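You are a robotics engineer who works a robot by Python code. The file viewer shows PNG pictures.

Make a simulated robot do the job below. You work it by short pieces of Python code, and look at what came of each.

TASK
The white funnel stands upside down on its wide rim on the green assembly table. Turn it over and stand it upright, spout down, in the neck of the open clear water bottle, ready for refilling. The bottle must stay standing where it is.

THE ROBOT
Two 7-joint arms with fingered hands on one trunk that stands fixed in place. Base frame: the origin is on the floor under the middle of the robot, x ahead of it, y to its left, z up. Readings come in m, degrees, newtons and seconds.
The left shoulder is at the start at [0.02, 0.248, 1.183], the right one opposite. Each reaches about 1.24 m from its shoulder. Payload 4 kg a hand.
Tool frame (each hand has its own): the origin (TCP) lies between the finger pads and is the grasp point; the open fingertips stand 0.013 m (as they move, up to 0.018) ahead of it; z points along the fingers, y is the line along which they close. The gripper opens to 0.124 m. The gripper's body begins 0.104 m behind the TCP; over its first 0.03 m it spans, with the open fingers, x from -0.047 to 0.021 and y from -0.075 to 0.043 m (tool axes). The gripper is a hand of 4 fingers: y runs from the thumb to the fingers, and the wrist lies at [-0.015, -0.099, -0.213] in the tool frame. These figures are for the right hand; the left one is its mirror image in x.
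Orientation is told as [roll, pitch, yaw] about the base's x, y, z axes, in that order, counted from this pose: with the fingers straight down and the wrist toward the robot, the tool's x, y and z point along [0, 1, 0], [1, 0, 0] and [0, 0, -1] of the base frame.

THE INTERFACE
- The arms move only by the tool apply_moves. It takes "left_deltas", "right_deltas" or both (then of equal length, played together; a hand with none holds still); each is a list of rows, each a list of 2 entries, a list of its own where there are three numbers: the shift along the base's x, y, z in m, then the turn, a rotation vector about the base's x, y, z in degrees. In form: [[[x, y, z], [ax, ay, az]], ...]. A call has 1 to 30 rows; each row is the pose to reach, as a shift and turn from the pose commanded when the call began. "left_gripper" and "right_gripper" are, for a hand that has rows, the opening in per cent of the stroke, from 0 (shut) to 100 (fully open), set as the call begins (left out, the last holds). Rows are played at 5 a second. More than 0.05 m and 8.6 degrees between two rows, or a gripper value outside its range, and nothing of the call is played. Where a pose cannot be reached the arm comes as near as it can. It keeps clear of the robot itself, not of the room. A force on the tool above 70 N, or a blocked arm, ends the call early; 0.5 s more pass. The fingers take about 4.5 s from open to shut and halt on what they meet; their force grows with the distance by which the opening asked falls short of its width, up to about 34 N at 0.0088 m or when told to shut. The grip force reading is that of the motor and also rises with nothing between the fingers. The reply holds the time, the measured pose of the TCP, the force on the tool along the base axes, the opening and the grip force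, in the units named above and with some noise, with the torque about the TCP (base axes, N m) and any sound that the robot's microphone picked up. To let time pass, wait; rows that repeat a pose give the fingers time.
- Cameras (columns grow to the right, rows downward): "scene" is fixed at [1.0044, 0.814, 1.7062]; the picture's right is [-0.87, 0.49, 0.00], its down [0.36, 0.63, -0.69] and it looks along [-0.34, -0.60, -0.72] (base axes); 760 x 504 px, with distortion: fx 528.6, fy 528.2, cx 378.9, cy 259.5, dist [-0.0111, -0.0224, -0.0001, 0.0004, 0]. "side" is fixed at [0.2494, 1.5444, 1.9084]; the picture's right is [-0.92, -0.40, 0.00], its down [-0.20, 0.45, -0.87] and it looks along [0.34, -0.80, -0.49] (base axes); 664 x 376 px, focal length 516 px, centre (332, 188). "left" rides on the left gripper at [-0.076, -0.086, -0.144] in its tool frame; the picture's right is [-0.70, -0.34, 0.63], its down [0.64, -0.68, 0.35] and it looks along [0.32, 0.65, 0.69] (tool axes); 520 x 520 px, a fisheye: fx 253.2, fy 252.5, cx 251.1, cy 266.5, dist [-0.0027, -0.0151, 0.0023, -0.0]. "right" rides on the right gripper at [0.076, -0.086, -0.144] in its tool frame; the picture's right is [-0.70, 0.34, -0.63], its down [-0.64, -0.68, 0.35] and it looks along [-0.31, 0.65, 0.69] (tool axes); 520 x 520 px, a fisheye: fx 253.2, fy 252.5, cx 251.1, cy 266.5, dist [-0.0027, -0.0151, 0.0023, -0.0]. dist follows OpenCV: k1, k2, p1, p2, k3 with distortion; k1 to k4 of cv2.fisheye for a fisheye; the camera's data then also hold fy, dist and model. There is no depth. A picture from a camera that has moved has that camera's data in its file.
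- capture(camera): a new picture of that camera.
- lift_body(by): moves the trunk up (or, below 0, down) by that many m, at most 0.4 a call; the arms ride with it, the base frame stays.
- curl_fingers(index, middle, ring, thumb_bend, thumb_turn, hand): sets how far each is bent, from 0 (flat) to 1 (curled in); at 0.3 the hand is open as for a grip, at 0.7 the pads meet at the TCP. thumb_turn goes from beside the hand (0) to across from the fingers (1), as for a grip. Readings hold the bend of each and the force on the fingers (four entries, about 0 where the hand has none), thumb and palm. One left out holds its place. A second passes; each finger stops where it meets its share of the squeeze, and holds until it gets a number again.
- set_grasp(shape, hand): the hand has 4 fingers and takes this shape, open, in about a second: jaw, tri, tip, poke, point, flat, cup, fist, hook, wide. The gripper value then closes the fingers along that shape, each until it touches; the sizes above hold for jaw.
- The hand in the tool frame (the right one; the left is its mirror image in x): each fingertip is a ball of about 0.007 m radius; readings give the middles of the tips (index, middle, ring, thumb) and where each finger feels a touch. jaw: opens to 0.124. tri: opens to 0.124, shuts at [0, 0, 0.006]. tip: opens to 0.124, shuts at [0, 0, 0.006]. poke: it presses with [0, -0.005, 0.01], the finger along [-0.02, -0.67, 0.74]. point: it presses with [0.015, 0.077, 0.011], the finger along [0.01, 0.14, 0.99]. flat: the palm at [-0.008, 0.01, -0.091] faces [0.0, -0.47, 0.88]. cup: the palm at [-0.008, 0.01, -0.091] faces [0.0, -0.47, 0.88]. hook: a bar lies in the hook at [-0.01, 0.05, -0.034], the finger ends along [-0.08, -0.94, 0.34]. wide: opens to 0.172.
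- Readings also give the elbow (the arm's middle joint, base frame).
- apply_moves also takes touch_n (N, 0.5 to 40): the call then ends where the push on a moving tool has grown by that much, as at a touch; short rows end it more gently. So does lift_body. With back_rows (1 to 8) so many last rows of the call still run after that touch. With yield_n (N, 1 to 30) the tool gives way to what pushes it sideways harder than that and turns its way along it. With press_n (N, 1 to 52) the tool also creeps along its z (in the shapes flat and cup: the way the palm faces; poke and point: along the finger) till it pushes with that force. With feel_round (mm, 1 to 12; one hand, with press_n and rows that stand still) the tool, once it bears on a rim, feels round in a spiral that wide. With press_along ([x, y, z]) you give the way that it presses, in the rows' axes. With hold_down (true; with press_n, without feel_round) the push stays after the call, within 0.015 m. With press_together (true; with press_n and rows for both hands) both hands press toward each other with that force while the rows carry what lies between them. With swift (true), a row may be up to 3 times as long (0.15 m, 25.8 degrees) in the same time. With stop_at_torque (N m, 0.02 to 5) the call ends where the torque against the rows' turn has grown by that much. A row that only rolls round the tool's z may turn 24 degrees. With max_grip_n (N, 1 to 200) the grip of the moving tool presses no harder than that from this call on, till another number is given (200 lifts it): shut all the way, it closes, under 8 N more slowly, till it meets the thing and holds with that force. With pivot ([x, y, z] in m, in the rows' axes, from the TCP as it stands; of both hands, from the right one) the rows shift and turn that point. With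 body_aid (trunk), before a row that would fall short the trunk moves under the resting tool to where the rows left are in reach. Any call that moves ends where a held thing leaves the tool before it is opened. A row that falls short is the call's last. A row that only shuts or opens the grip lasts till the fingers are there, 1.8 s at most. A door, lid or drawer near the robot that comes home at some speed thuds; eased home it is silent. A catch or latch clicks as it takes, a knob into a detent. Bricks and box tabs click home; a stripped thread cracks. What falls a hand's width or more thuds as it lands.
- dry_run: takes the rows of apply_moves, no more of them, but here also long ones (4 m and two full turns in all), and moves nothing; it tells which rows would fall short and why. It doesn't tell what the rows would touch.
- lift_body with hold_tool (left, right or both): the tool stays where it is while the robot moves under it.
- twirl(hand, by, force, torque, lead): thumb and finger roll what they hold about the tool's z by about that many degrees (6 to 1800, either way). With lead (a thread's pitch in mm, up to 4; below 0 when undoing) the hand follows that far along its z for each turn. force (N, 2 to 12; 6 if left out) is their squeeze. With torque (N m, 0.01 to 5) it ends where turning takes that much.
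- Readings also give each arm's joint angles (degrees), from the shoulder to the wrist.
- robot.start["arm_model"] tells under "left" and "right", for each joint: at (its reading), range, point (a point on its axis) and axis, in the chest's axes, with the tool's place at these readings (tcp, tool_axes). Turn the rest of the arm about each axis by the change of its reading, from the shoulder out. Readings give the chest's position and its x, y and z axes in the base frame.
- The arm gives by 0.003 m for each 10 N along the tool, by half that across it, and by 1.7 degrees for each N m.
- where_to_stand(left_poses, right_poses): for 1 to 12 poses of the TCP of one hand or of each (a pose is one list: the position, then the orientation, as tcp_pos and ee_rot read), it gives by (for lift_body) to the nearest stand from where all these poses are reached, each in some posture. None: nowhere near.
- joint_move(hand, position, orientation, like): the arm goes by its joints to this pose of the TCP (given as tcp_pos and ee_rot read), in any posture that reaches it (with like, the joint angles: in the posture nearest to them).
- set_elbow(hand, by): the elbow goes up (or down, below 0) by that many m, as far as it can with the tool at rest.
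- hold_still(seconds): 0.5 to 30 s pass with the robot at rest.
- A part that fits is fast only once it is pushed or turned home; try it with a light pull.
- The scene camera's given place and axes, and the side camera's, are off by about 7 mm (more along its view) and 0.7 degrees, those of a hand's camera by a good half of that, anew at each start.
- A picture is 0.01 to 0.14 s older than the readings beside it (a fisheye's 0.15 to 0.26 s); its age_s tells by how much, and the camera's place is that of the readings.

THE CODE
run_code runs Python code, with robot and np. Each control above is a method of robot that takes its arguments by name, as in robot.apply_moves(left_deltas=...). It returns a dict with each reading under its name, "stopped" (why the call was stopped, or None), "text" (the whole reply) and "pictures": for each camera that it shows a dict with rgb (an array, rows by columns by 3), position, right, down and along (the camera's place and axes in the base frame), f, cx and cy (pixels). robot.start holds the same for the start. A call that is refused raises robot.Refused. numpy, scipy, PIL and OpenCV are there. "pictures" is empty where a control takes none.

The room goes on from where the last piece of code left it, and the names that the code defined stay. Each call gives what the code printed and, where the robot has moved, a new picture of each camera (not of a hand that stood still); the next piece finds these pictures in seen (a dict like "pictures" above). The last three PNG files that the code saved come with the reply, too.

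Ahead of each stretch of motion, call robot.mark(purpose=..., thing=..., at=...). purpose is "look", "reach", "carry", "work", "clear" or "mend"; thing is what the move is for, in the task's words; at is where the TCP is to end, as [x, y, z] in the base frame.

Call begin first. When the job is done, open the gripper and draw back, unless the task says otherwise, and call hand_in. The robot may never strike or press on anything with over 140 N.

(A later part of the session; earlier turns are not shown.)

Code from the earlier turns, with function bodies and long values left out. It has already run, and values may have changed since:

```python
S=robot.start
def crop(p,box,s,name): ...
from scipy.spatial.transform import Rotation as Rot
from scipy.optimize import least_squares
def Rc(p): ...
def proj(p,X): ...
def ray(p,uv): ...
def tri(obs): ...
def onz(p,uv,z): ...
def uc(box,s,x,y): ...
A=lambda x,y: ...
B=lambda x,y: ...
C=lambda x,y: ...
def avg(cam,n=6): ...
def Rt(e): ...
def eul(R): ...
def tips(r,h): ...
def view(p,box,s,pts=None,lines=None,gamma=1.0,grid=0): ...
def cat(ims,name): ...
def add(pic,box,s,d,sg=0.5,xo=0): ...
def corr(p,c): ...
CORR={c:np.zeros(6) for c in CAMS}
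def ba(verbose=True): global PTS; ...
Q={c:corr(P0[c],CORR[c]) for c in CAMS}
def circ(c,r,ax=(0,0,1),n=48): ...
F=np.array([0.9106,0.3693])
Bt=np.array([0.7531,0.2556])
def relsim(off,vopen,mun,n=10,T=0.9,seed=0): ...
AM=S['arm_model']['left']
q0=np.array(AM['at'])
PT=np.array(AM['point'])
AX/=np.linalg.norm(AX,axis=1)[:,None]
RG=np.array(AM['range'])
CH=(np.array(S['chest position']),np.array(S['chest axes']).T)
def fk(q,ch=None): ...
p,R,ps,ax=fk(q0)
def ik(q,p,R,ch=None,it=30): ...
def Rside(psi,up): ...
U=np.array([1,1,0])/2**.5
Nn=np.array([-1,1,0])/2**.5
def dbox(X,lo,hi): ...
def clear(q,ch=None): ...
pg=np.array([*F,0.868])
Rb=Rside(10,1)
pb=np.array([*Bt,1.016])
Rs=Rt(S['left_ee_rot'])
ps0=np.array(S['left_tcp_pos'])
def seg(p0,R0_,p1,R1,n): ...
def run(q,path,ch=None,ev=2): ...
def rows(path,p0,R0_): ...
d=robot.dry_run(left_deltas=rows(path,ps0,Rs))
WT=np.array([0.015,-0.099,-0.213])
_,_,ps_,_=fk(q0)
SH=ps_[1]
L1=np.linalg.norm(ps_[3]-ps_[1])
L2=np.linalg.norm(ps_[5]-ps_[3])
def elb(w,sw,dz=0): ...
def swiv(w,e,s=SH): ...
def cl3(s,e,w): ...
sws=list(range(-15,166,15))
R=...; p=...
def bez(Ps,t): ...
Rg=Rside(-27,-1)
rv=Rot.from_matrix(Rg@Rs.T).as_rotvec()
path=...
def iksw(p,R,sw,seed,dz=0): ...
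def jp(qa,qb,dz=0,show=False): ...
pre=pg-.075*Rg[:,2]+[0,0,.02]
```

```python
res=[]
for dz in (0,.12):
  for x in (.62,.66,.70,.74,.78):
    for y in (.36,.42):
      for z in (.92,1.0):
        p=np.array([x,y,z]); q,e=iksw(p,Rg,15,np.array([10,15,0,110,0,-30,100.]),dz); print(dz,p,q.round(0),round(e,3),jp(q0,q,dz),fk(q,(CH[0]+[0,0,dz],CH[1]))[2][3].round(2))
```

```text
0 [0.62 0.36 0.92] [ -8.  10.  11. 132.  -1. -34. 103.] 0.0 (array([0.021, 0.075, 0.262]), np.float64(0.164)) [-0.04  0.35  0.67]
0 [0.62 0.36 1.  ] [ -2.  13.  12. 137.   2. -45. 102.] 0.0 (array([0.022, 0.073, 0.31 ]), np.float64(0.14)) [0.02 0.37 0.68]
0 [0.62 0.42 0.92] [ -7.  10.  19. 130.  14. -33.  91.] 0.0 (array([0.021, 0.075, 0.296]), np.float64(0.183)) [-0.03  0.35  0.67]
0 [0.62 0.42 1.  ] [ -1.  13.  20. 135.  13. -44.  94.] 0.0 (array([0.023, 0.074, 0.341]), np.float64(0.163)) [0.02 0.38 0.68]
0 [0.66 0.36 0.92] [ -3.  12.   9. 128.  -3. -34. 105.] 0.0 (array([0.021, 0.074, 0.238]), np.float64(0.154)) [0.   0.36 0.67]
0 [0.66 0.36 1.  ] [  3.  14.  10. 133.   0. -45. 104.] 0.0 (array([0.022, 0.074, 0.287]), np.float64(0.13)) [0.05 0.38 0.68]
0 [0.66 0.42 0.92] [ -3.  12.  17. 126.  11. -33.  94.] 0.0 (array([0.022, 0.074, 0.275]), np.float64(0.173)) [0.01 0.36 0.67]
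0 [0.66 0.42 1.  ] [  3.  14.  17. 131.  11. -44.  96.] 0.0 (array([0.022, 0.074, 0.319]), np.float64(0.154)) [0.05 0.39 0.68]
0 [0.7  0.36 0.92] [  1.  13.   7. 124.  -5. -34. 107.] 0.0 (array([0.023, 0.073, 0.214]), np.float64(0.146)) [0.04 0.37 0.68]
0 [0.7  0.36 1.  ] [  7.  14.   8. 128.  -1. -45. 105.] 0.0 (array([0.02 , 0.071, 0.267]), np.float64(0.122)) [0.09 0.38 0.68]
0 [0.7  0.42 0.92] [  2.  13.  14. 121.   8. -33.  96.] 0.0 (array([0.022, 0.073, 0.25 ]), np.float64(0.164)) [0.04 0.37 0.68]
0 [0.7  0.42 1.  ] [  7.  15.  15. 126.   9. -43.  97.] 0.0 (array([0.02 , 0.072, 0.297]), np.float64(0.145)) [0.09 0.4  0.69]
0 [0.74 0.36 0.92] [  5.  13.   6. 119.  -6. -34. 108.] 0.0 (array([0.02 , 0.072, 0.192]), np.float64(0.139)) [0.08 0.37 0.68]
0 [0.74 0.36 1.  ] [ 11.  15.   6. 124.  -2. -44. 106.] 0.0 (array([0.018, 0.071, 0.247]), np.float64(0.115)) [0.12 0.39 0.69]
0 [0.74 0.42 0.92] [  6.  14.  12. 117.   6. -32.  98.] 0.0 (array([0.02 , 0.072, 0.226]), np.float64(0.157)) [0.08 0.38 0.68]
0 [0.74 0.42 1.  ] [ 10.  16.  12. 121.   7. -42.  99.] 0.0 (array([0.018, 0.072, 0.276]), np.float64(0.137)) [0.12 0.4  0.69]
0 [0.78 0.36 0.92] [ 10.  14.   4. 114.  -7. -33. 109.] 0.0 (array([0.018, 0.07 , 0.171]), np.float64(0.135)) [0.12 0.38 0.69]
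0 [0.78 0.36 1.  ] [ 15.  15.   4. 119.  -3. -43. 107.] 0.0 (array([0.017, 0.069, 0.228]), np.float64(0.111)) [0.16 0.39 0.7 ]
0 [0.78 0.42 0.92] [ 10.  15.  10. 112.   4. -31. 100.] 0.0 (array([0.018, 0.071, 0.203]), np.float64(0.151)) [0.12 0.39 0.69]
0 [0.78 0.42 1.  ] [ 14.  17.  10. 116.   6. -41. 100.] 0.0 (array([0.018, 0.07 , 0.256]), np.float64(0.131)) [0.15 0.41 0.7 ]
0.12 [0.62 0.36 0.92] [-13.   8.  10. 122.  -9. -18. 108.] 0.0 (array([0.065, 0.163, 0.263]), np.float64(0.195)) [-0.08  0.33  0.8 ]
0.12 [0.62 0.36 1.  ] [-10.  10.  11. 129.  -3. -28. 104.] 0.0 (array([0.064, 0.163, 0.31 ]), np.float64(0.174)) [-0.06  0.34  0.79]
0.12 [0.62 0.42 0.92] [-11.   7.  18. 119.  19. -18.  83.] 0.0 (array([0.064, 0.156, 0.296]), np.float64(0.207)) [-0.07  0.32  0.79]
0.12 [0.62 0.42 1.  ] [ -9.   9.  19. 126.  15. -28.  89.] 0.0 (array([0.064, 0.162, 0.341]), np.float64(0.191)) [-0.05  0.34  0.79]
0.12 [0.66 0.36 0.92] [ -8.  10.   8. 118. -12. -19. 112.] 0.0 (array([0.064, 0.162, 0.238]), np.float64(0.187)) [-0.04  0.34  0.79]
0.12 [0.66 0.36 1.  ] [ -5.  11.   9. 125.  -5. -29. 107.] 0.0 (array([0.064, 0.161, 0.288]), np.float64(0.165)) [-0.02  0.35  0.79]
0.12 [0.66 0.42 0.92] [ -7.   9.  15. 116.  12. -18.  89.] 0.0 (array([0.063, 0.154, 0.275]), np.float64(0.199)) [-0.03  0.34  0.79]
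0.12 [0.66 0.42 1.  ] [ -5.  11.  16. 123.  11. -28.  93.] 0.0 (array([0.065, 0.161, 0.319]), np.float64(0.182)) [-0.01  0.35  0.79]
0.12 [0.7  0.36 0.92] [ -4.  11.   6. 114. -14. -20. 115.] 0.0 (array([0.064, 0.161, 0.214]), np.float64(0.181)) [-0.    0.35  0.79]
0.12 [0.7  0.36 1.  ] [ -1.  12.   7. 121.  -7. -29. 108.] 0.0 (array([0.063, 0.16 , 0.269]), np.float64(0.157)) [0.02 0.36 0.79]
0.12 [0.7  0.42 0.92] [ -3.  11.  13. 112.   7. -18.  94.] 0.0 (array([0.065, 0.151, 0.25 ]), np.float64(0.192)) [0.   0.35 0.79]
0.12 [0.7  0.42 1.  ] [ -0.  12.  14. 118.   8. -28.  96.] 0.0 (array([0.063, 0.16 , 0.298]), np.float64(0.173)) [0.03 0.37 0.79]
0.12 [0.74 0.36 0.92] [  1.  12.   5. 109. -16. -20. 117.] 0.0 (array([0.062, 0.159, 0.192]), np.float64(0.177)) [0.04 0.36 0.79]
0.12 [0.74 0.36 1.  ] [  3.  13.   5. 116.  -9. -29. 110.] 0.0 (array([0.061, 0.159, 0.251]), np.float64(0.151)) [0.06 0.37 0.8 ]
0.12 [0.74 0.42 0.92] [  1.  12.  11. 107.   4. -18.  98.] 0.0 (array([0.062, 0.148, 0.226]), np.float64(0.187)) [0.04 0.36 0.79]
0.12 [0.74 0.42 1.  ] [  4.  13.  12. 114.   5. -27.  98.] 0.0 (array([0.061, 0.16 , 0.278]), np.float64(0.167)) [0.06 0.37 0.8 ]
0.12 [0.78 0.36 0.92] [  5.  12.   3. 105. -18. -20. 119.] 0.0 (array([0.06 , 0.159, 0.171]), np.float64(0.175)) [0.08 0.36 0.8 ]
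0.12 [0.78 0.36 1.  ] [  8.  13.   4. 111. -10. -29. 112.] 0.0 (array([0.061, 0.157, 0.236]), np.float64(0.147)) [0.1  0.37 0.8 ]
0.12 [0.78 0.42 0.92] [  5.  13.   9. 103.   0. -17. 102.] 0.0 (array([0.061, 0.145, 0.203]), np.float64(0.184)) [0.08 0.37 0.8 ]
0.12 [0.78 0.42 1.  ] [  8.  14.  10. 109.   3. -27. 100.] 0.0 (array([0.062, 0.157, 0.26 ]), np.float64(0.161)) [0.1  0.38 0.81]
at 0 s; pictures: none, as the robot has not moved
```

```python
dz=.13; ch=(CH[0]+[0,0,dz],CH[1]); pm=fk(q0)[0]
q=q0.copy()
for d_ in np.linspace(0,dz,8): q,e=ik(q,pm,Rs,(CH[0]+[0,0,d_],CH[1]))
ps=fk(q,ch)[2]; print('minnorm',q.round(0),ps[3],swiv(ps[5],ps[3],ps[1]))
for sw0 in (45,54,65,75):
    qa,e=iksw(pm,Rs,sw0,q0,dz); print('sw0',sw0,qa.round(0),fk(qa,ch)[2][3].round(2))
    for p in (pre,np.array([.76,.44,.92]),np.array([.68,.44,.98])):
        for sw in (15,30):
            qb,e=iksw(p,Rg,sw,np.array([10,15,0,110,0,-30,100.]),dz); print('   ',p.round(2),sw,qb.round(0),jp(qa,qb,dz))
# box outline check
def un(u,n,z): return u*U+n*Nn+[0,0,z]
def boxl(u0,u1,n0,n1,z0,z1):
    c=[(u0,n0),(u1,n0),(u1,n1),(u0,n1),(u0,n0)]; L=[]
    for z in (z0,z1):
        for a,b in zip(c,c[1:]): L.append(np.linspace(un(*a,z),un(*b,z),12))
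    for a in c[:4]: L.append(np.linspace(un(*a,z0),un(*a,z1),6))
    return L
L=boxl(.68,1.25,.148,.5,.78,1.015)
view(Q['left'],(90,330,420,520),3,None,L,gamma=.7).save('a.png'); view(Q['side'],(250,230,664,376),3,None,L).save('b.png'); view(Q['scene'],(560,300,760,504),3,None,boxl(.68,1.,.148,.4,.78,1.015)).save('c.png')
```

```text
minnorm [ 45.  78. -19. 128.  73. -87.  41.] [0.1227 0.7553 1.2503] 69.67310455203936
sw0 45 [  37.   57.    2.  128.   63. -108.   32.] [0.21 0.69 1.1 ]
    [0.84 0.4  0.89] 15 [ 11.  13.   5.  91. -16. -12. 118.] (array([0.071, 0.144, 0.139]), np.float64(0.136))
    [0.84 0.4  0.89] 30 [ 12.  23.  -6.  91. -42. -18. 155.] (array([0.062, 0.12 , 0.139]), np.float64(0.155))
    [0.76 0.44 0.92] 15 [  3.  12.  12. 103.   9. -16.  94.] (array([0.082, 0.138, 0.226]), np.float64(0.114))
    [0.76 0.44 0.92] 30 [  2.  24.   3. 103. -23. -18. 136.] (array([0.075, 0.123, 0.226]), np.float64(0.123))
    [0.68 0.44 0.98] 15 [ -3.  11.  17. 117.  15. -24.  88.] (array([0.084, 0.176, 0.307]), np.float64(0.109))
    [0.68 0.44 0.98] 30 [ -6.  23.   9. 117.  -9. -23. 122.] (array([0.086, 0.17 , 0.307]), np.float64(0.1))
sw0 54 [  37.   65.   -3.  128.   67. -101.   36.] [0.17 0.72 1.15]
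    [0.84 0.4  0.89] 15 [ 11.  13.   5.  91. -16. -12. 118.] (array([0.064, 0.141, 0.139]), np.float64(0.143))
    [0.84 0.4  0.89] 30 [ 12.  23.  -6.  91. -42. -18. 155.] (array([0.055, 0.12 , 0.139]), np.float64(0.159))
    [0.76 0.44 0.92] 15 [  3.  12.  12. 103.   9. -16.  94.] (array([0.078, 0.138, 0.226]), np.float64(0.123))
    [0.76 0.44 0.92] 30 [  2.  24.   3. 103. -23. -18. 136.] (array([0.07 , 0.123, 0.226]), np.float64(0.127))
    [0.68 0.44 0.98] 15 [ -3.  11.  17. 117.  15. -24.  88.] (array([0.092, 0.176, 0.307]), np.float64(0.118))
    [0.68 0.44 0.98] 30 [ -6.  23.   9. 117.  -9. -23. 122.] (array([0.096, 0.17 , 0.307]), np.float64(0.106))
sw0 65 [ 41.  75. -12. 128.  71. -91.  40.] [0.14 0.75 1.22]
    [0.84 0.4  0.89] 15 [ 11.  13.   5.  91. -16. -12. 118.] (array([0.059, 0.14 , 0.139]), np.float64(0.157))
    [0.84 0.4  0.89] 30 [ 12.  23.  -6.  91. -42. -18. 155.] (array([0.05 , 0.12 , 0.139]), np.float64(0.164))
    [0.76 0.44 0.92] 15 [  3.  12.  12. 103.   9. -16.  94.] (array([0.075, 0.138, 0.226]), np.float64(0.142))
    [0.76 0.44 0.92] 30 [  2.  24.   3. 103. -23. -18. 136.] (array([0.065, 0.123, 0.226]), np.float64(0.138))
    [0.68 0.44 0.98] 15 [ -3.  11.  17. 117.  15. -24.  88.] (array([0.096, 0.176, 0.307]), np.float64(0.14))
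    [0.68 0.44 0.98] 30 [ -6.  23.   9. 117.  -9. -23. 122.] (array([0.098, 0.17 , 0.307]), np.float64(0.123))
sw0 75 [ 57.  83. -33. 128.  75. -82.  43.] [0.11 0.76 1.29]
    [0.84 0.4  0.89] 15 [ 11.  13.   5.  91. -16. -12. 118.] (array([0.061, 0.145, 0.139]), np.float64(0.203))
    [0.84 0.4  0.89] 30 [ 12.  23.  -6.  91. -42. -18. 155.] (array([0.052, 0.12 , 0.139]), np.float64(0.189))
    [0.76 0.44 0.92] 15 [  3.  12.  12. 103.   9. -16.  94.] (array([0.077, 0.138, 0.226]), np.float64(0.203))
    [0.76 0.44 0.92] 30 [  2.  24.   3. 103. -23. -18. 136.] (array([0.07 , 0.123, 0.226]), np.float64(0.179))
    [0.68 0.44 0.98] 15 [ -3.  11.  17. 117.  15. -24.  88.] (array([0.085, 0.176, 0.307]), np.float64(0.206))
    [0.68 0.44 0.98] 30 [ -6.  23.   9. 117.  -9. -23. 122.] (array([0.093, 0.17 , 0.307]), np.float64(0.176))
at 0 s; pictures: a.png, b.png, c.png
```

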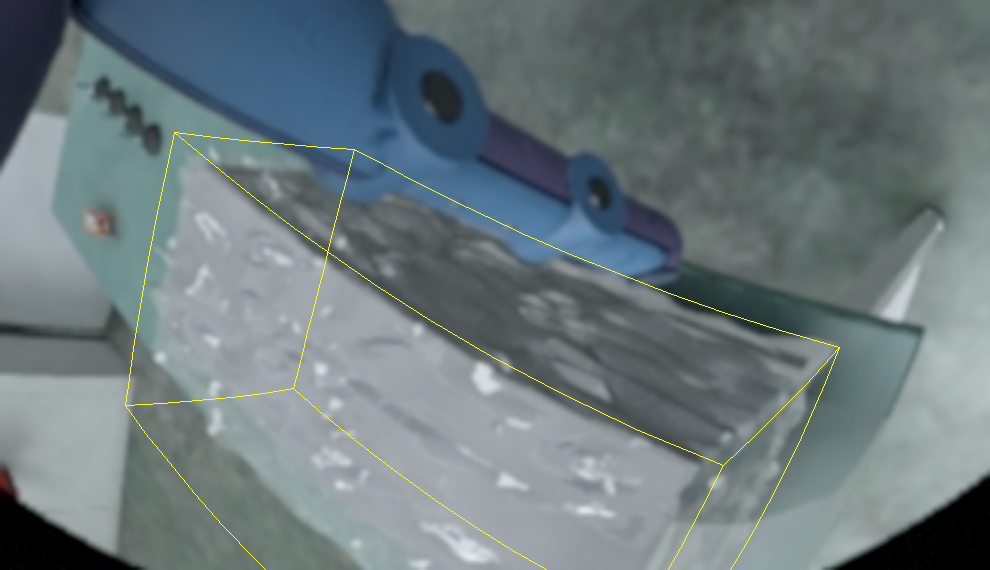

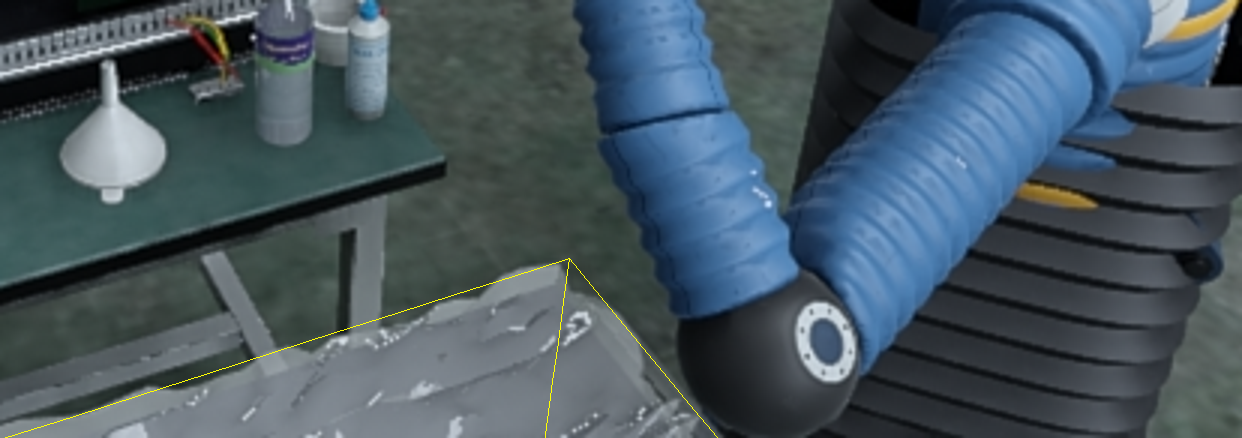

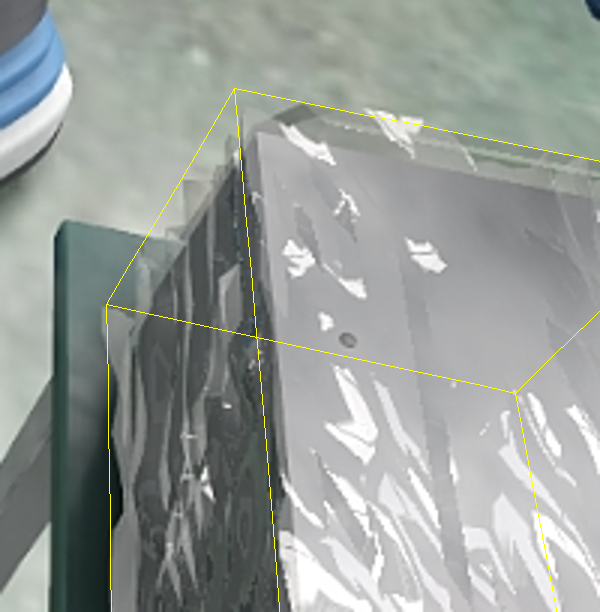

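```python
for dz in (0,.13):
  qb,e=iksw(pre,Rg,14,np.array([10,15,0,110,0,-30,100.]),dz)
  for mid in ([.62,.42,1.0],[.66,.42,.98],[.70,.42,.96]):
    o=[]; qa=qb
    for sw in (25,40,55,70,85):
        qa,e=iksw(np.array(mid),Rg,sw,qa,dz); o.append((sw,round(e,2),int(qa[6]),jp(qa,qb,dz)[0][:2].tolist()))
    print(dz,mid,o)
dz=.13
mid=np.array([.65,.42,.99]); rv=Rot.from_matrix(Rg@Rs.T).as_rotvec()
path1=[(bez([ps0,[.57,.43,1.05],mid],k/14),Rot.from_rotvec(rv*k/14).as_matrix()@Rs) for k in range(1,15)]
run(q,path1,ch)
for sw in (20,30,40,55,70): print(sw,[int(100*cl3(*elb(p+R@WT,sw,dz),p+R@WT)[0]) for p,R in path1])
```

```text
0 [0.62, 0.42, 1.0] [(25, np.float64(0.0), 107, [0.156, 0.111]), (40, np.float64(0.0), 128, [0.136, 0.093]), (55, np.float64(0.0), 149, [0.115, 0.08]), (70, np.float64(0.0), 167, [0.096, 0.071]), (85, np.float64(0.04), 171, [0.078, 0.067])]
0 [0.66, 0.42, 0.98] [(25, np.float64(0.0), 109, [0.158, 0.11]), (40, np.float64(0.0), 131, [0.135, 0.091]), (55, np.float64(0.0), 152, [0.113, 0.078]), (70, np.float64(0.0), 170, [0.094, 0.072]), (85, np.float64(0.04), 171, [0.078, 0.071])]
0 [0.7, 0.42, 0.96] [(25, np.float64(0.0), 111, [0.157, 0.107]), (40, np.float64(0.0), 134, [0.131, 0.087]), (55, np.float64(0.0), 154, [0.107, 0.075]), (70, np.float64(0.0), 171, [0.085, 0.071]), (85, np.float64(0.05), 171, [0.069, 0.072])]
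0.13 [0.62, 0.42, 1.0] [(25, np.float64(0.0), 109, [0.161, 0.145]), (40, np.float64(0.0), 139, [0.145, 0.132]), (55, np.float64(0.0), 163, [0.125, 0.124]), (70, np.float64(0.02), 171, [0.106, 0.121]), (85, np.float64(0.06), 171, [0.088, 0.121])]
0.13 [0.66, 0.42, 0.98] [(25, np.float64(0.0), 113, [0.163, 0.144]), (40, np.float64(0.0), 144, [0.145, 0.131]), (55, np.float64(0.0), 166, [0.124, 0.124]), (70, np.float64(0.03), 171, [0.104, 0.124]), (85, np.float64(0.07), 171, [0.087, 0.126])]
0.13 [0.7, 0.42, 0.96] [(25, np.float64(0.0), 118, [0.163, 0.142]), (40, np.float64(0.0), 149, [0.142, 0.13]), (55, np.float64(0.0), 170, [0.119, 0.124]), (70, np.float64(0.03), 171, [0.097, 0.126]), (85, np.float64(0.07), 171, [0.078, 0.13])]
1 [0.561 0.447 1.185] [ 27.  93. -17. 131.  70. -57.  58.] 0.0 elb [0.043 0.768 1.345] [0.339 0.567 0.614]
3 [0.569 0.441 1.14 ] [ 27. 100. -30. 133.  53. -38.  84.] 0.0 elb [0.018 0.764 1.391] [0.277 0.502 0.562]
5 [0.58  0.436 1.1  ] [ 34.  98. -46. 133.  24. -31. 116.] 0.0 elb [0.016 0.767 1.366] [0.212 0.434 0.509]
7 [0.594 0.431 1.065] [ 39.  94. -60. 132.  -7. -34. 151.] 0.0001 elb [0.028 0.769 1.33 ] [0.157 0.37  0.457]
9 [0.61  0.427 1.035] [ 37.  89. -65. 130. -28. -42. 172.] 0.0241 elb [0.053 0.768 1.289] [0.109 0.312 0.403]
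11 [0.628 0.423 1.01 ] [-12.  68. -12. 126. -33. -41. 172.] 0.0001 elb [0.004 0.727 1.106] [0.084 0.258 0.349]
13 [0.65 0.42 0.99] [-10.  48.  -7. 122. -40. -38. 172.] 0.0001 elb [-0.022  0.63   0.96 ] [0.114 0.201 0.294]
20 [9, 11, 13, 14, 15, 15, 15, 14, 13, 12, 12, 13, 14, 16]
30 [8, 10, 12, 14, 15, 15, 15, 14, 13, 12, 12, 13, 14, 16]
40 [8, 10, 12, 14, 15, 15, 15, 14, 13, 12, 11, 12, 13, 15]
55 [14, 13, 14, 15, 16, 16, 16, 14, 13, 11, 11, 11, 12, 13]
70 [23, 21, 20, 20, 20, 19, 18, 15, 13, 11, 10, 10, 11, 12]
at 0 s; pictures: none, as the robot has not moved
```

```python
def st(r):
    global CH,last
    last=r; CH=(np.array(r['chest position']),np.array(r['chest axes']).T)
    print('stopped',r['stopped'])
    for k in r:
        if k.startswith('left') or k in('t','chest position') or 'sound' in k: print(' ',k,r[k])
    p,R,ps,_=fk(np.array(r['left_joint angles'])); print('  swivel',round(swiv(ps[5],ps[3],ps[1])),'clear',cl3(ps[1],ps[3],ps[5]).round(3),'fk err',p-r['left_tcp_pos'])
robot.mark(purpose='reach',thing='white funnel',at=pg.tolist())
r=robot.lift_body(by=0.125,hold_tool='both'); st(r); print(r['chest axes'],r['trunk travel left (down, up)'])
print(robot.dry_run(left_deltas=rows(path1,ps0,Rs))['text'])
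```

```text
stopped None
  t 2.6
  left_tcp_pos [0.5536, 0.4544, 1.2347]
  left_ee_rot [-0.1, 0.1, 0.0]
  left_contact_force [0.6, -0.1, 0.1]
  left_wrist_torque [0.0, 0.04, -0.01]
  left_gripper_width 0.1238
  left_grasp_force 0.1
  left_shape jaw
  left_bend [0.3, 0.3, 0.3, 0.3, 0.98]
  left_finger forces [0.0, 0.0, 0.1, 0.0, 0.0, 0.0]
  left_fingertips [[-0.0075, 0.0687, 0.0052], [0.0087, 0.0692, 0.0054], [0.0266, 0.0702, -0.0003], [-0.0007, -0.069, 0.0009]]
  left_joint angles [45.5, 77.4, -21.3, 127.2, 72.4, -87.7, 40.8]
  left_elbow [0.1243, 0.7521, 1.2458]
  chest position [-0.0247, 0.0028, 1.3074]
  swivel 69 clear [0.244 0.465 0.716] fk err [-0.0048 -0.0033  0.0052]
[[1.0, 0.0, -0.0048], [0.0, 1.0, -0.0023], [0.0048, 0.0023, 1.0]] [-0.466, 0.012]
every row is in reach
left fingertips at the last pose, as now bent (base frame): [[0.684, 0.478, 1.0], [0.684, 0.478, 0.983], [0.68, 0.482, 0.966], [0.618, 0.357, 0.992]]
at 3 s; pictures: scene, side
```

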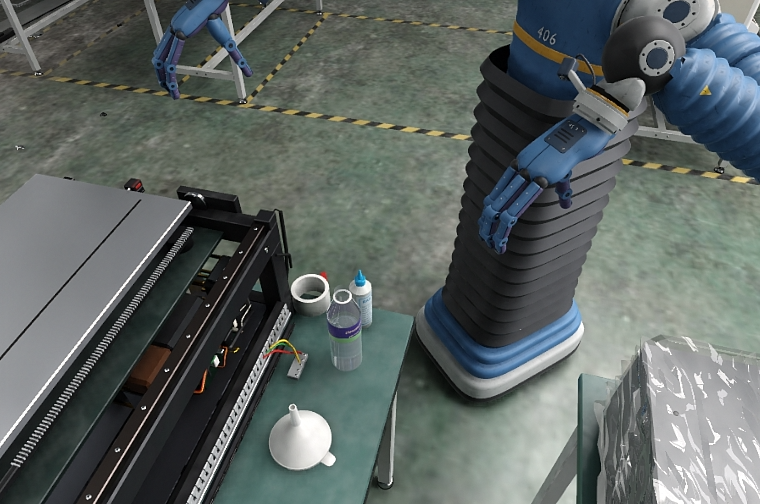

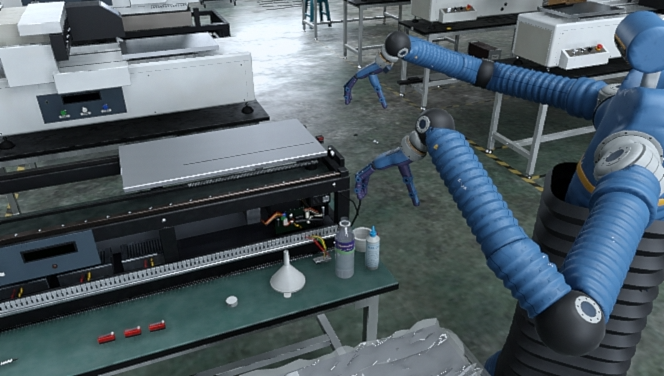

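```python
qc=np.array(r['left_joint angles']); pc=np.array(r['left_tcp_pos']); SH=fk(qc)[2][1]
qb,e=iksw(pre,Rg,10,np.array([10,15,0,110,0,-30,100.])); print(qb.round(0))
def sim(q,path):
    m=np.ones(3); em=0
    for p,R in path:
        q,e=ik(q,p,R); ps=fk(q)[2]; m=np.minimum(m,cl3(ps[1],ps[3],ps[5])); em=max(em,e)
    return q,m.round(3),round(em,4),round(swiv(ps[5],ps[3],ps[1]))
for mid in ([.60,.43,1.08],[.64,.43,1.03],[.68,.43,1.0]):
    for fr in (.4,.6,.8,1):
        path=[(bez([pc,[.57,.44,1.12],mid],k/28),Rot.from_rotvec(rv*fr*k/28).as_matrix()@Rs) for k in range(1,29)]
        qa,m,em,sw=sim(qc,path); print(mid,fr,qa.round(0),m,em,sw,jp(qa,qb))
print('joint legs')
for mid in ([.62,.43,1.04],[.65,.43,1.0],[.68,.43,.97]):
    for sw in (35,45,55):
        qa,e=iksw(np.array(mid),Rg,sw,qb); print(mid,sw,qa.round(0),jp(qc,qa),jp(qa,qb))
print('single')
for c1,c2 in [([.65,.44,1.12],[.74,.43,1.0]),([.6,.44,1.15],[.68,.46,.92]),([.62,.44,1.2],[.66,.46,.92]),([.6,.38,1.2],[.62,.42,.92])]:
  for k0 in (20,28,36):
    path=[(bez([pc,c1,c2,pre],k/40),Rot.from_rotvec(rv*min(1,k/k0)).as_matrix()@Rs) for k in range(1,41)]
    qa,m,em,sw=sim(qc,path); print(c1,c2,k0,qa.round(0),m,em,sw)
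```

```text
[ 10.  10.   8.  90.  -2. -12. 101.]
[0.6, 0.43, 1.08] 0.4 [ 22.  92. -36. 130.  30. -35. 105.] [0.229 0.445 0.529] 0.0 98 (array([0.053, 0.138, 0.139]), np.float64(0.143))
[0.6, 0.43, 1.08] 0.6 [ 34.  93. -56. 132.  -6. -34. 152.] [0.183 0.39  0.5  ] 0.0 103 (array([0.065, 0.146, 0.139]), np.float64(0.18))
[0.6, 0.43, 1.08] 0.8 [ 56.  91. -85. 133. -28. -47. 172.] [0.151 0.337 0.46 ] 0.0647 105 (array([0.075, 0.158, 0.139]), np.float64(0.254))
[0.6, 0.43, 1.08] 1 [ 37.  86. -71. 132. -38. -63. 172.] [0.142 0.297 0.415] 0.1755 105 (array([0.081, 0.153, 0.139]), np.float64(0.173))
[0.64, 0.43, 1.03] 0.4 [ 15.  82. -29. 124.  31. -37.  96.] [0.176 0.399 0.472] 0.0 90 (array([0.048, 0.134, 0.139]), np.float64(0.108))
[0.64, 0.43, 1.03] 0.6 [ 21.  86. -44. 125.  -7. -34. 148.] [0.138 0.345 0.443] 0.0 99 (array([0.057, 0.14 , 0.139]), np.float64(0.129))
[0.64, 0.43, 1.03] 0.8 [ -4.  77. -21. 126. -27. -41. 172.] [0.104 0.293 0.404] 0.0259 92 (array([0.054, 0.125, 0.139]), np.float64(0.058))
[0.64, 0.43, 1.03] 1 [-12.  53.  -6. 125. -35. -41. 172.] [0.112 0.237 0.355] 0.0878 66 (array([0.1  , 0.124, 0.139]), np.float64(0.049))
[0.68, 0.43, 1.0] 0.4 [ 15.  73. -26. 118.  33. -39.  86.] [0.135 0.363 0.432] 0.0 81 (array([0.046, 0.135, 0.139]), np.float64(0.091))
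[0.68, 0.43, 1.0] 0.6 [ 12.  76. -32. 119.  -1. -32. 134.] [0.104 0.321 0.402] 0.0 89 (array([0.047, 0.133, 0.139]), np.float64(0.086))
[0.68, 0.43, 1.0] 0.8 [  9.  73. -34. 119. -28. -39. 172.] [0.074 0.271 0.362] 0.0023 89 (array([0.056, 0.133, 0.139]), np.float64(0.065))
[0.68, 0.43, 1.0] 1 [ -6.  50. -11. 118. -37. -39. 172.] [0.091 0.204 0.314] 0.039 62 (array([0.104, 0.126, 0.139]), np.float64(0.032))
joint legs
[0.62, 0.43, 1.04] 35 [-13.  27.  11. 128.  -8. -31. 125.] (array([0.107, 0.205, 0.372]), np.float64(0.131)) (array([0.139, 0.139, 0.139]), np.float64(0.033))
[0.62, 0.43, 1.04] 45 [-15.  35.   7. 128. -19. -33. 142.] (array([0.116, 0.222, 0.372]), np.float64(0.114)) (array([0.126, 0.131, 0.139]), np.float64(0.042))
[0.62, 0.43, 1.04] 55 [-16.  44.   2. 128. -27. -37. 157.] (array([0.126, 0.239, 0.372]), np.float64(0.1)) (array([0.112, 0.126, 0.139]), np.float64(0.051))
[0.65, 0.43, 1.0] 35 [-11.  27.   8. 122. -14. -27. 130.] (array([0.106, 0.193, 0.33 ]), np.float64(0.132)) (array([0.142, 0.136, 0.139]), np.float64(0.026))
[0.65, 0.43, 1.0] 45 [-12.  35.   3. 122. -25. -30. 148.] (array([0.109, 0.197, 0.33 ]), np.float64(0.117)) (array([0.129, 0.129, 0.139]), np.float64(0.033))
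[0.65, 0.43, 1.0] 55 [-12.  44.  -3. 122. -34. -35. 163.] (array([0.104, 0.203, 0.33 ]), np.float64(0.106)) (array([0.116, 0.125, 0.139]), np.float64(0.039))
[0.68, 0.43, 0.97] 35 [ -8.  27.   5. 116. -20. -25. 136.] (array([0.098, 0.166, 0.295]), np.float64(0.133)) (array([0.143, 0.133, 0.139]), np.float64(0.02))
[0.68, 0.43, 0.97] 45 [ -9.  35.  -1. 116. -31. -28. 154.] (array([0.093, 0.169, 0.295]), np.float64(0.122)) (array([0.13 , 0.127, 0.139]), np.float64(0.026))
[0.68, 0.43, 0.97] 55 [ -8.  43.  -7. 116. -38. -33. 168.] (array([0.087, 0.175, 0.295]), np.float64(0.113)) (array([0.116, 0.124, 0.139]), np.float64(0.029))
single
[0.65, 0.44, 1.12] [0.74, 0.43, 1.0] 20 [ 12.  31. -16.  90. -50. -24. 172.] [0.086 0.112 0.139] 0.0047 42
[0.65, 0.44, 1.12] [0.74, 0.43, 1.0] 28 [ 10.  22.  -6.  90. -40. -17. 152.] [0.069 0.121 0.139] 0.0 28
[0.65, 0.44, 1.12] [0.74, 0.43, 1.0] 36 [ 10.  13.   5.  90. -14. -12. 115.] [0.058 0.137 0.139] 0.0 14
[0.6, 0.44, 1.15] [0.68, 0.46, 0.92] 20 [ 12.  31. -16.  90. -50. -24. 172.] [0.1   0.111 0.139] 0.0904 42
[0.6, 0.44, 1.15] [0.68, 0.46, 0.92] 28 [ 12.  31. -16.  90. -50. -24. 172.] [0.064 0.111 0.139] 0.0063 42
[0.6, 0.44, 1.15] [0.68, 0.46, 0.92] 36 [ 12.  31. -16.  90. -50. -24. 172.] [0.042 0.111 0.139] 0.0001 42
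[0.62, 0.44, 1.2] [0.66, 0.46, 0.92] 20 [ 12.  31. -16.  90. -50. -24. 172.] [0.098 0.111 0.139] 0.082 42
[0.62, 0.44, 1.2] [0.66, 0.46, 0.92] 28 [ 12.  31. -16.  90. -50. -24. 172.] [0.068 0.111 0.139] 0.0044 42
[0.62, 0.44, 1.2] [0.66, 0.46, 0.92] 36 [ 12.  31. -16.  90. -49. -24. 171.] [0.046 0.111 0.139] 0.0 41
[0.6, 0.38, 1.2] [0.62, 0.42, 0.92] 20 [ 12.  31. -16.  90. -50. -24. 172.] [0.122 0.112 0.139] 0.0564 42
[0.6, 0.38, 1.2] [0.62, 0.42, 0.92] 28 [ 12.  31. -16.  90. -50. -24. 172.] [0.097 0.112 0.139] 0.0025 42
[0.6, 0.38, 1.2] [0.62, 0.42, 0.92] 36 [ 11.  29. -14.  90. -48. -22. 168.] [0.072 0.112 0.139] 0.0 39
at 3 s; pictures: none, as the robot has not moved
```

```python
mid=np.array([.62,.42,1.04]); qa,e=iksw(mid,Rg,45,qb); print(qa.round(0),jp(qc,qa,show=True),eul(Rg))
r=robot.joint_move(hand='left',position=mid.tolist(),orientation=eul(Rg).tolist(),like=qa.tolist()); st(r); r1=r
```

```text
0.0 [0.549 0.451 1.24 ] x [-0.  1.  0.] z [ 0.  0. -1.] elb [0.12 0.75 1.24] [0.244 0.465 0.716]
    0.1 [0.591 0.429 1.216] x [-0.12  0.98 -0.13] z [ 0.12 -0.11 -0.99] elb [0.14 0.74 1.21] [0.206 0.427 0.673]
    0.2 [0.626 0.409 1.194] x [-0.2   0.94 -0.28] z [ 0.25 -0.23 -0.94] elb [0.15 0.73 1.17] [0.169 0.385 0.629]
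    0.3 [0.655 0.393 1.175] x [-0.26  0.86 -0.44] z [ 0.38 -0.33 -0.86] elb [0.15 0.72 1.12] [0.136 0.343 0.586]
    0.4 [0.675 0.383 1.157] x [-0.28  0.75 -0.6 ] z [ 0.5  -0.42 -0.76] elb [0.14 0.7  1.08] [0.117 0.301 0.544]
    0.5 [0.687 0.378 1.141] x [-0.28  0.62 -0.73] z [ 0.61 -0.48 -0.63] elb [0.12 0.68 1.04] [0.121 0.263 0.504]
    0.6 [0.691 0.38  1.124] x [-0.25  0.48 -0.84] z [ 0.7  -0.51 -0.5 ] elb [0.1  0.66 1.  ] [0.129 0.235 0.466]
    0.7 [0.685 0.386 1.106] x [-0.19  0.34 -0.92] z [ 0.78 -0.52 -0.36] elb [0.07 0.63 0.96] [0.131 0.221 0.431]
    0.8 [0.672 0.396 1.086] x [-0.13  0.21 -0.97] z [ 0.83 -0.51 -0.22] elb [0.03 0.61 0.93] [0.135 0.228 0.402]
    0.9 [0.649 0.408 1.064] x [-0.06  0.09 -0.99] z [ 0.87 -0.48 -0.1 ] elb [-0.01  0.58  0.91] [0.144 0.238 0.38 ]
    1.0 [0.62 0.42 1.04] x [-0.  0. -1.] z [ 0.89 -0.45  0.  ] elb [-0.06  0.55  0.89] [0.154 0.234 0.367]
[-14.  36.   5. 128. -20. -34. 143.] (array([0.116, 0.221, 0.367]), np.float64(0.11)) [-90.   0.  63.]
stopped None
  t 7.5
  left_tcp_pos [0.6198, 0.4197, 1.0392]
  left_ee_rot [-90.0, 0.0, 62.7]
  left_contact_force [0.2, 0.3, -0.7]
  left_wrist_torque [0.02, 0.01, -0.01]
  left_gripper_width 0.1238
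  left_grasp_force 0.0
  left_shape jaw
  left_bend [0.3, 0.3, 0.3, 0.3, 0.98]
  left_finger forces [0.0, 0.0, 0.0, 0.0, 0.1, 0.0]
  left_fingertips [[-0.0075, 0.0687, 0.0052], [0.0087, 0.0692, 0.0054], [0.0266, 0.0702, -0.0003], [-0.0007, -0.069, 0.0009]]
  left_joint angles [-0.9, 74.2, -29.9, 128.8, 139.4, 57.3, 14.7]
  left_elbow [0.0387, 0.7448, 1.1497]
  chest position [-0.0248, 0.0029, 1.3097]
  swivel 91 clear [0.127 0.269 0.372] fk err [-0.0039 -0.001   0.0069]
at 8 s; pictures: scene, left, side
```

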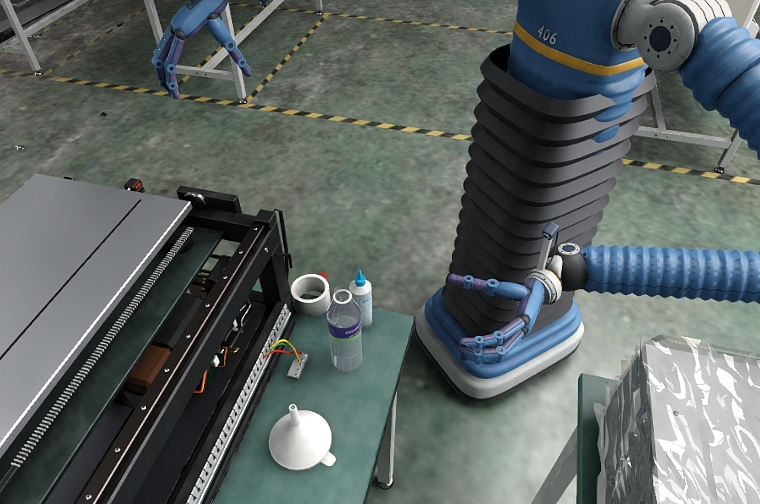

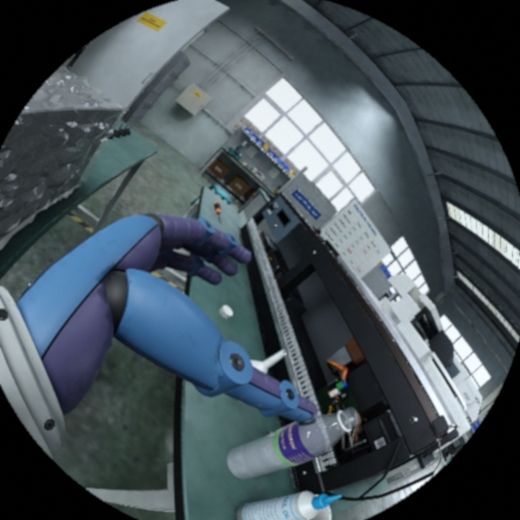

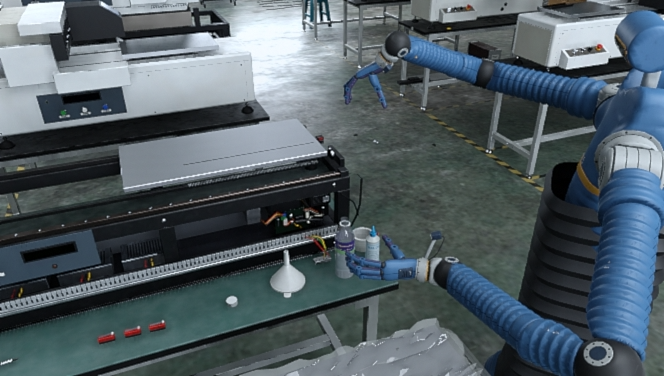

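```python
P1={c:avg(c,4) for c in ['scene','side','left']}
qc=np.array(r['left_joint angles']); SH=fk(qc)[2][1]
def ik(q,p,R,ch=None,it=40):
    q=np.array(q,float)
    for k in range(it):
        pp,RR,ps,ax=fk(q,ch); e=np.r_[p-pp,.3*Rot.from_matrix(R@RR.T).as_rotvec()]
        if np.linalg.norm(e)<1e-4: break
        J=np.r_[np.cross(ax,pp-ps).T,.3*ax.T]
        q=np.clip(q+np.degrees(J.T@np.linalg.solve(J@J.T+1e-4*np.eye(6),e)),RG[:,0]+2,RG[:,1]-2)
    return q,np.linalg.norm(e)
WA=np.array([0,.6018,.7987])
def flipR(Rg,psi0,psi1,s,sgn=1):
    # roll about the wrist axis by s*180 and yaw so that it ends at heading psi1
    dy=psi1-(psi0+2*np.degrees(np.arctan2(WA[1],WA[2])))
    return Rot.from_euler('z',dy*s,degrees=True).as_matrix()@Rg@Rot.from_rotvec(sgn*np.pi*s*WA/np.linalg.norm(WA)).as_matrix()
def plan(psi1=20,sgn=1):
    a=[(bez([mid,[.72,.46,.92],pre],k/16),Rg) for k in range(1,17)]
    b=seg(pre,Rg,pg,Rg,6)
    up=pg+[-.015,.01,.06]
    c=seg(pg,Rg,up,Rg,4)
    ab=np.array([*Bt,1.075])
    d=[(bez([up,[.85,.42,1.12],[.76,.34,1.14],ab],k/30),flipR(Rg,-27,psi1,min(1,k/28),sgn)) for k in range(1,31)]
    e=seg(ab,d[-1][1],pb,d[-1][1],5)
    return a,b,c,d,e
for sw in (91,120,130,140,60,45):
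    q=qc.copy()
    for s in np.linspace(91,sw,8): q,e=iksw(mid,Rg,s,q)
    print('sw',sw,q.round(0),round(e,3),fk(q)[2][3].round(2))
    for pth in plan():
        q,m,em,s=sim(q,pth); print('    ',q.round(0),m,em,s)
```

```text
sw 91 [  1.  74. -32. 128. 139.  57.  15.] 0.0 [0.04 0.74 1.15]
     [ 22.  45. -40.  90. 128.  38.  14.] [0.063 0.146 0.139] 0.0 66
     [ 28.  37. -42.  79. 124.  35.  15.] [0.074 0.142 0.079] 0.0 59
     [ 28.  42. -42.  87. 134.  37.   7.] [0.071 0.149 0.095] 0.0 62
     [  72.   60.  -97.  121.  148.   49. -161.] [0.034 0.194 0.168] 0.0001 95
     [  67.   58.  -98.  118.  141.   50. -157.] [0.137 0.336 0.261] 0.0 95
sw 120 [ 103.   74. -147.  128.  141.   75.   38.] 0.003 [0.17 0.74 1.32]
     [  85.   46. -137.   90.  148.   70.   56.] [0.082 0.213 0.139] 0.0001 130
     [  81.   39. -135.   79.  151.   67.   57.] [0.147 0.269 0.079] 0.0 130
     [  87.   44. -136.   87.  152.   67.   53.] [0.181 0.308 0.095] 0.0 128
     [ 109.   46. -144.  121.  146.   65. -133.] [0.195 0.331 0.168] 0.0001 126
     [ 103.   44. -144.  118.  142.   67. -131.] [0.259 0.39  0.261] 0.0 127
sw 130 [ 100.   70. -147.  125.  139.   81.   42.] 0.045 [0.21 0.73 1.31]
     [  85.   46. -137.   90.  148.   70.   56.] [0.082 0.213 0.139] 0.0001 130
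     [  81.   39. -135.   79.  151.   67.   57.] [0.147 0.269 0.079] 0.0 130
     [  87.   44. -136.   87.  152.   67.   53.] [0.181 0.308 0.095] 0.0 128
     [ 109.   46. -144.  121.  146.   65. -133.] [0.195 0.331 0.168] 0.0001 126
     [ 103.   44. -144.  118.  142.   67. -131.] [0.259 0.39  0.261] 0.0 127
sw 140 [  96.   67. -147.  122.  136.   85.   45.] 0.088 [0.23 0.72 1.31]
     [  85.   46. -137.   90.  148.   70.   56.] [0.082 0.213 0.139] 0.0001 130
     [  81.   39. -135.   79.  151.   67.   57.] [0.147 0.269 0.079] 0.0 130
     [  87.   44. -136.   87.  152.   67.   53.] [0.181 0.308 0.095] 0.0 128
     [ 109.   46. -144.  121.  146.   65. -133.] [0.195 0.331 0.168] 0.0001 126
     [ 103.   44. -144.  118.  142.   67. -131.] [0.259 0.39  0.261] 0.0 127
sw 60 [-15.  48.  -2. 128. 148.  40. -15.] 0.0 [-0.05  0.64  0.97]
     [ 11.  28. -13.  90. 132.  22. -12.] [0.111 0.112 0.139] 0.0 38
     [ 18.  21. -13.  79. 124.  18. -11.] [0.145 0.115 0.079] 0.0 29
     [ 19.  29. -18.  87. 137.  25. -17.] [0.14  0.131 0.095] 0.0 38
     [  63.   60.  -86.  121.  149.   46. -167.] [0.042 0.144 0.168] 0.0003 89
     [  58.   58.  -87.  118.  141.   46. -162.] [0.117 0.319 0.261] 0.0 90
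sw 45 [-15.  35.   5. 128. 159.  34. -36.] 0.0 [-0.06  0.55  0.89]
     [ 10.  19.  -2.  90. 145.  15. -37.] [0.132 0.121 0.139] 0.0 24
     [ 17.  12.  -0.  79. 139.  10. -38.] [0.184 0.137 0.079] 0.0 14
     [ 17.  19.  -6.  87. 147.  19. -38.] [0.185 0.149 0.095] 0.0 24
     [  63.   60.  -86.  121.  149.   46. -167.] [0.05  0.14  0.168] 0.0011 89
     [  58.   58.  -87.  118.  141.   46. -162.] [0.117 0.319 0.261] 0.0 90
at 8 s; pictures: none, as the robot has not moved
```

```python
HS=np.array([[0,-.069,.001,.008],[0,-.06,-.05,.013],[0,-.045,-.11,.025],[-.008,.069,.005,.008],[.027,.07,0,.008],[-.01,.07,-.035,.01],[.012,.079,-.035,.01],[.035,.072,-.04,.01],[-.01,.038,-.072,.012],[.036,.038,-.072,.012],[.015,-.05,-.148,.042],[.015,-.099,-.213,.05],[-.076,-.086,-.144,.025],[-.04,-.07,-.155,.015]])
def dcyl(X,c,r,z1): return np.hypot(np.maximum(np.linalg.norm(X[:,:2]-c,axis=1)-r,0),np.maximum(X[:,2]-z1,0))
def hclear(path,extra=None):
    H=HS if extra is None else np.r_[HS,extra]; m=np.ones(4)
    for p,R in path:
        X=p+H[:,:3]@R.T
        db=np.minimum(dcyl(X,Bt,.033,.955),dcyl(X,Bt,.018,1.0)); dl=dcyl(X,PTS['bluetip'][:2],.024,.949)
        dm=np.hypot(np.maximum(X@Nn+.49,0),np.maximum(X[:,2]-1.095,0)); dt=np.hypot(np.maximum(X@Nn+.242,0),X[:,2]-.78)
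        m=np.minimum(m,[(d-H[:,3]).min() for d in (db,dl,dm,dt)])
    return m.round(3)
pre=pg-.06*Rg[:,2]+[0,0,.025]
for sw in (110,115):
  q=qc.copy()
  for s in np.linspace(91,sw,8): q,e=iksw(mid,Rg,s,q)
  print(sw,q.round(0),fk(q)[2][3]-fk(qc)[2][3])
  for c1,c2 in [([.72,.42,1.04],[.80,.42,.93]),([.76,.41,1.05],[.82,.41,.95]),([.70,.41,1.0],[.80,.42,.92])]:
    a=[(bez([mid,c1,c2,pre],k/16),Rg) for k in range(1,17)]
    qa,m,em,s=sim(q,a); print('   ',qa.round(0),m,em,s,hclear(a)); qa,m,em,s=sim(qa,seg(pre,Rg,pg,Rg,5)); print('      ',qa.round(0),m,s)
print(hclear([(pg,Rg)]))
```

```text
110 [  77.   80. -116.  128.  140.   69.   30.] [0.0879 0.0106 0.1155]
    [  71.   52. -114.   89.  142.   63.   44.] [0.085 0.249 0.132] 0.0 113 [0.055 0.147 0.134 0.064]
       [  69.   45. -113.   79.  143.   60.   46.] [0.096 0.255 0.079] 112
    [  71.   52. -114.   89.  142.   63.   44.] [0.091 0.251 0.132] 0.0 113 [0.052 0.149 0.134 0.064]
       [  69.   45. -113.   79.  143.   60.   46.] [0.095 0.254 0.079] 112
    [  71.   52. -114.   89.  142.   63.   45.] [0.076 0.243 0.132] 0.0 113 [0.052 0.138 0.134 0.064]
       [  69.   45. -113.   79.  143.   61.   46.] [0.097 0.255 0.079] 113
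115 [  94.   77. -136.  128.  140.   72.   34.] [0.1119 0.0062 0.1442]
    [  81.   48. -130.   89.  147.   68.   52.] [0.109 0.261 0.132] 0.0 124 [0.055 0.147 0.134 0.064]
       [  78.   41. -129.   79.  149.   65.   54.] [0.139 0.274 0.079] 125
    [  81.   48. -130.   89.  147.   68.   52.] [0.121 0.269 0.132] 0.0 124 [0.052 0.149 0.134 0.064]
       [  78.   41. -128.   79.  149.   65.   54.] [0.138 0.274 0.079] 125
    [  81.   48. -130.   89.  147.   68.   52.] [0.1   0.249 0.132] 0.0 125 [0.052 0.138 0.134 0.064]
       [  78.   41. -129.   79.  149.   65.   54.] [0.139 0.274 0.079] 125
[0.045 0.119 0.077 0.029]
at 8 s; pictures: none, as the robot has not moved
```

```python
robot.mark(purpose='reach',thing='white funnel',at=pg.tolist())
r=robot.set_elbow(hand='left',by=0.145); st(r)
CMD=[mid.copy(),Rg.copy()]
def go(path,**kw):
    r=robot.apply_moves(left_deltas=rows(path,*CMD),**kw)
    CMD[:]=path[-1] if not r['stopped'] else (np.array(r['left_tcp_pos']),Rt(r['left_ee_rot']))
    st(r); return r
a=[(bez([mid,[.74,.42,1.05],[.81,.42,.94],pre],k/12),Rg) for k in range(1,13)]
qa,m,em,s=sim(np.array(r['left_joint angles']),a); print(qa.round(0),m,em,s)
if m[0]>.10 and not r['stopped'] and np.linalg.norm(np.array(r['left_tcp_pos'])-mid)<.006:
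    r=go(a,left_gripper=62,max_grip_n=14); r2=r; print(pre)
```

```text
stopped None
  t 12.1
  left_tcp_pos [0.6197, 0.4194, 1.0396]
  left_ee_rot [-90.0, 0.0, 62.7]
  left_contact_force [0.3, -0.2, -0.3]
  left_wrist_torque [0.01, -0.02, -0.01]
  left_gripper_width 0.1238
  left_grasp_force 0.0
  left_shape jaw
  left_bend [0.3, 0.3, 0.3, 0.3, 0.98]
  left_finger forces [0.0, 0.1, 0.0, 0.0, 0.1, 0.0]
  left_fingertips [[-0.0075, 0.0687, 0.0052], [0.0087, 0.0692, 0.0054], [0.0266, 0.0702, -0.0003], [-0.0007, -0.069, 0.0009]]
  left_joint angles [90.5, 78.8, -131.1, 128.9, 139.8, 71.1, 32.5]
  left_elbow [0.1371, 0.7525, 1.2882]
  chest position [-0.0248, 0.0026, 1.3089]
  swivel 113 clear [0.13  0.269 0.371] fk err [-0.0049 -0.0016  0.0055]
[  79.   49. -126.   89.  145.   66.   50.] [0.111 0.264 0.132] 0.0 122
stopped None
  t 14.9
  left_tcp_pos [0.8567, 0.3957, 0.892]
  left_ee_rot [-90.0, 0.0, 62.6]
  left_contact_force [-0.4, -0.2, 0.1]
  left_wrist_torque [-0.03, 0.02, 0.0]
  left_gripper_width 0.0775
  left_grasp_force 0.0
  left_shape jaw
  left_bend [0.45, 0.45, 0.45, 0.44, 0.99]
  left_finger forces [0.0, 0.0, 0.0, 0.0, 0.0, 0.1]
  left_fingertips [[-0.0084, 0.0458, 0.005], [0.0091, 0.0451, 0.0041], [0.0244, 0.046, -0.0003], [0.0003, -0.0464, 0.0052]]
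  left_joint angles [75.0, 51.6, -119.7, 90.1, 143.1, 64.8, 46.5]
  left_elbow [0.3411, 0.6373, 1.204]
  left joints allow a turn about the tool's z of [360.0, -190.0]
  chest position [-0.0236, 0.0017, 1.3087]
  swivel 117 clear [0.106 0.258 0.137] fk err [-0.005 -0.001  0.006]
[0.8571 0.3965 0.893 ]
at 15 s; pictures: scene, left, side
```

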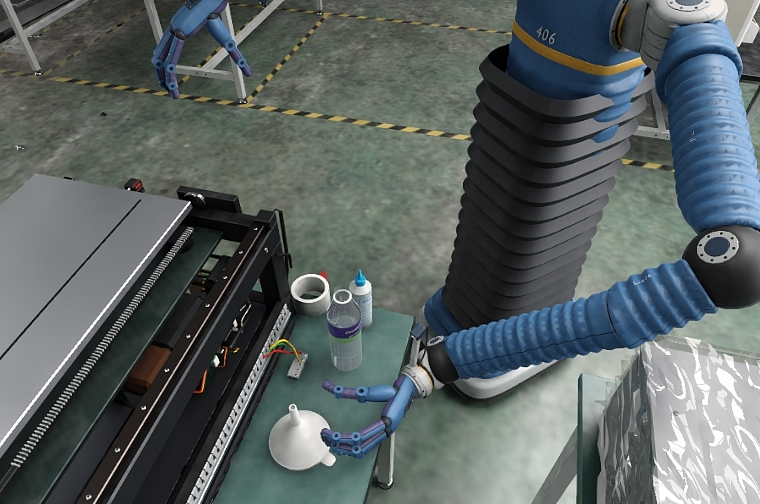

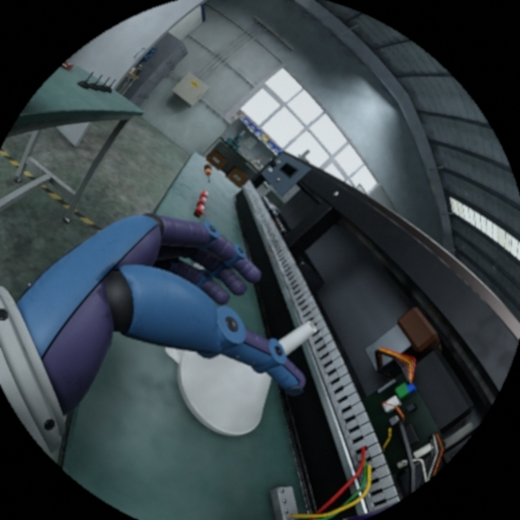

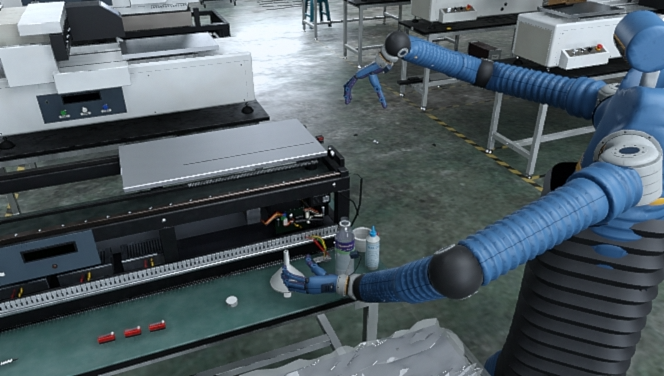

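```python
P2={c:avg(c,5) for c in ['scene','side','left']}
Q2={c:corr(P2[c],CORR[c]) for c in P2}; Q1={c:corr(P1[c],CORR[c]) for c in P1}
T2=tips(r2,'left'); T1=tips(r1,'left')
fp=[(0.78,0.0575),(0.789,.0575),(0.858,0.0095),(0.908,0.0062)]
bp=[(0.783,0.032),(0.985,0.0175),(1.000,0.0135)]
L=[circ([*F,z],r_) for z,r_ in fp]+[circ([*Bt,z],r_) for z,r_ in bp]
view(Q2['left'],(160,250,340,445),6,T2,L,gamma=.8).save('a.png')
cat([view(Q2['scene'],(275,370,365,465),8,T2,L,gamma=.8),view(Q2['side'],(265,240,330,300),11,T2,L,gamma=.7)],'b.png')
cat([view(Q1['left'],(315,395,375,455),12,None,L,gamma=.7),view(Q1['scene'],(440,265,510,365),8,T1,gamma=.7)],'c.png')
```

```text
at 15 s; pictures: a.png, b.png, c.png
```

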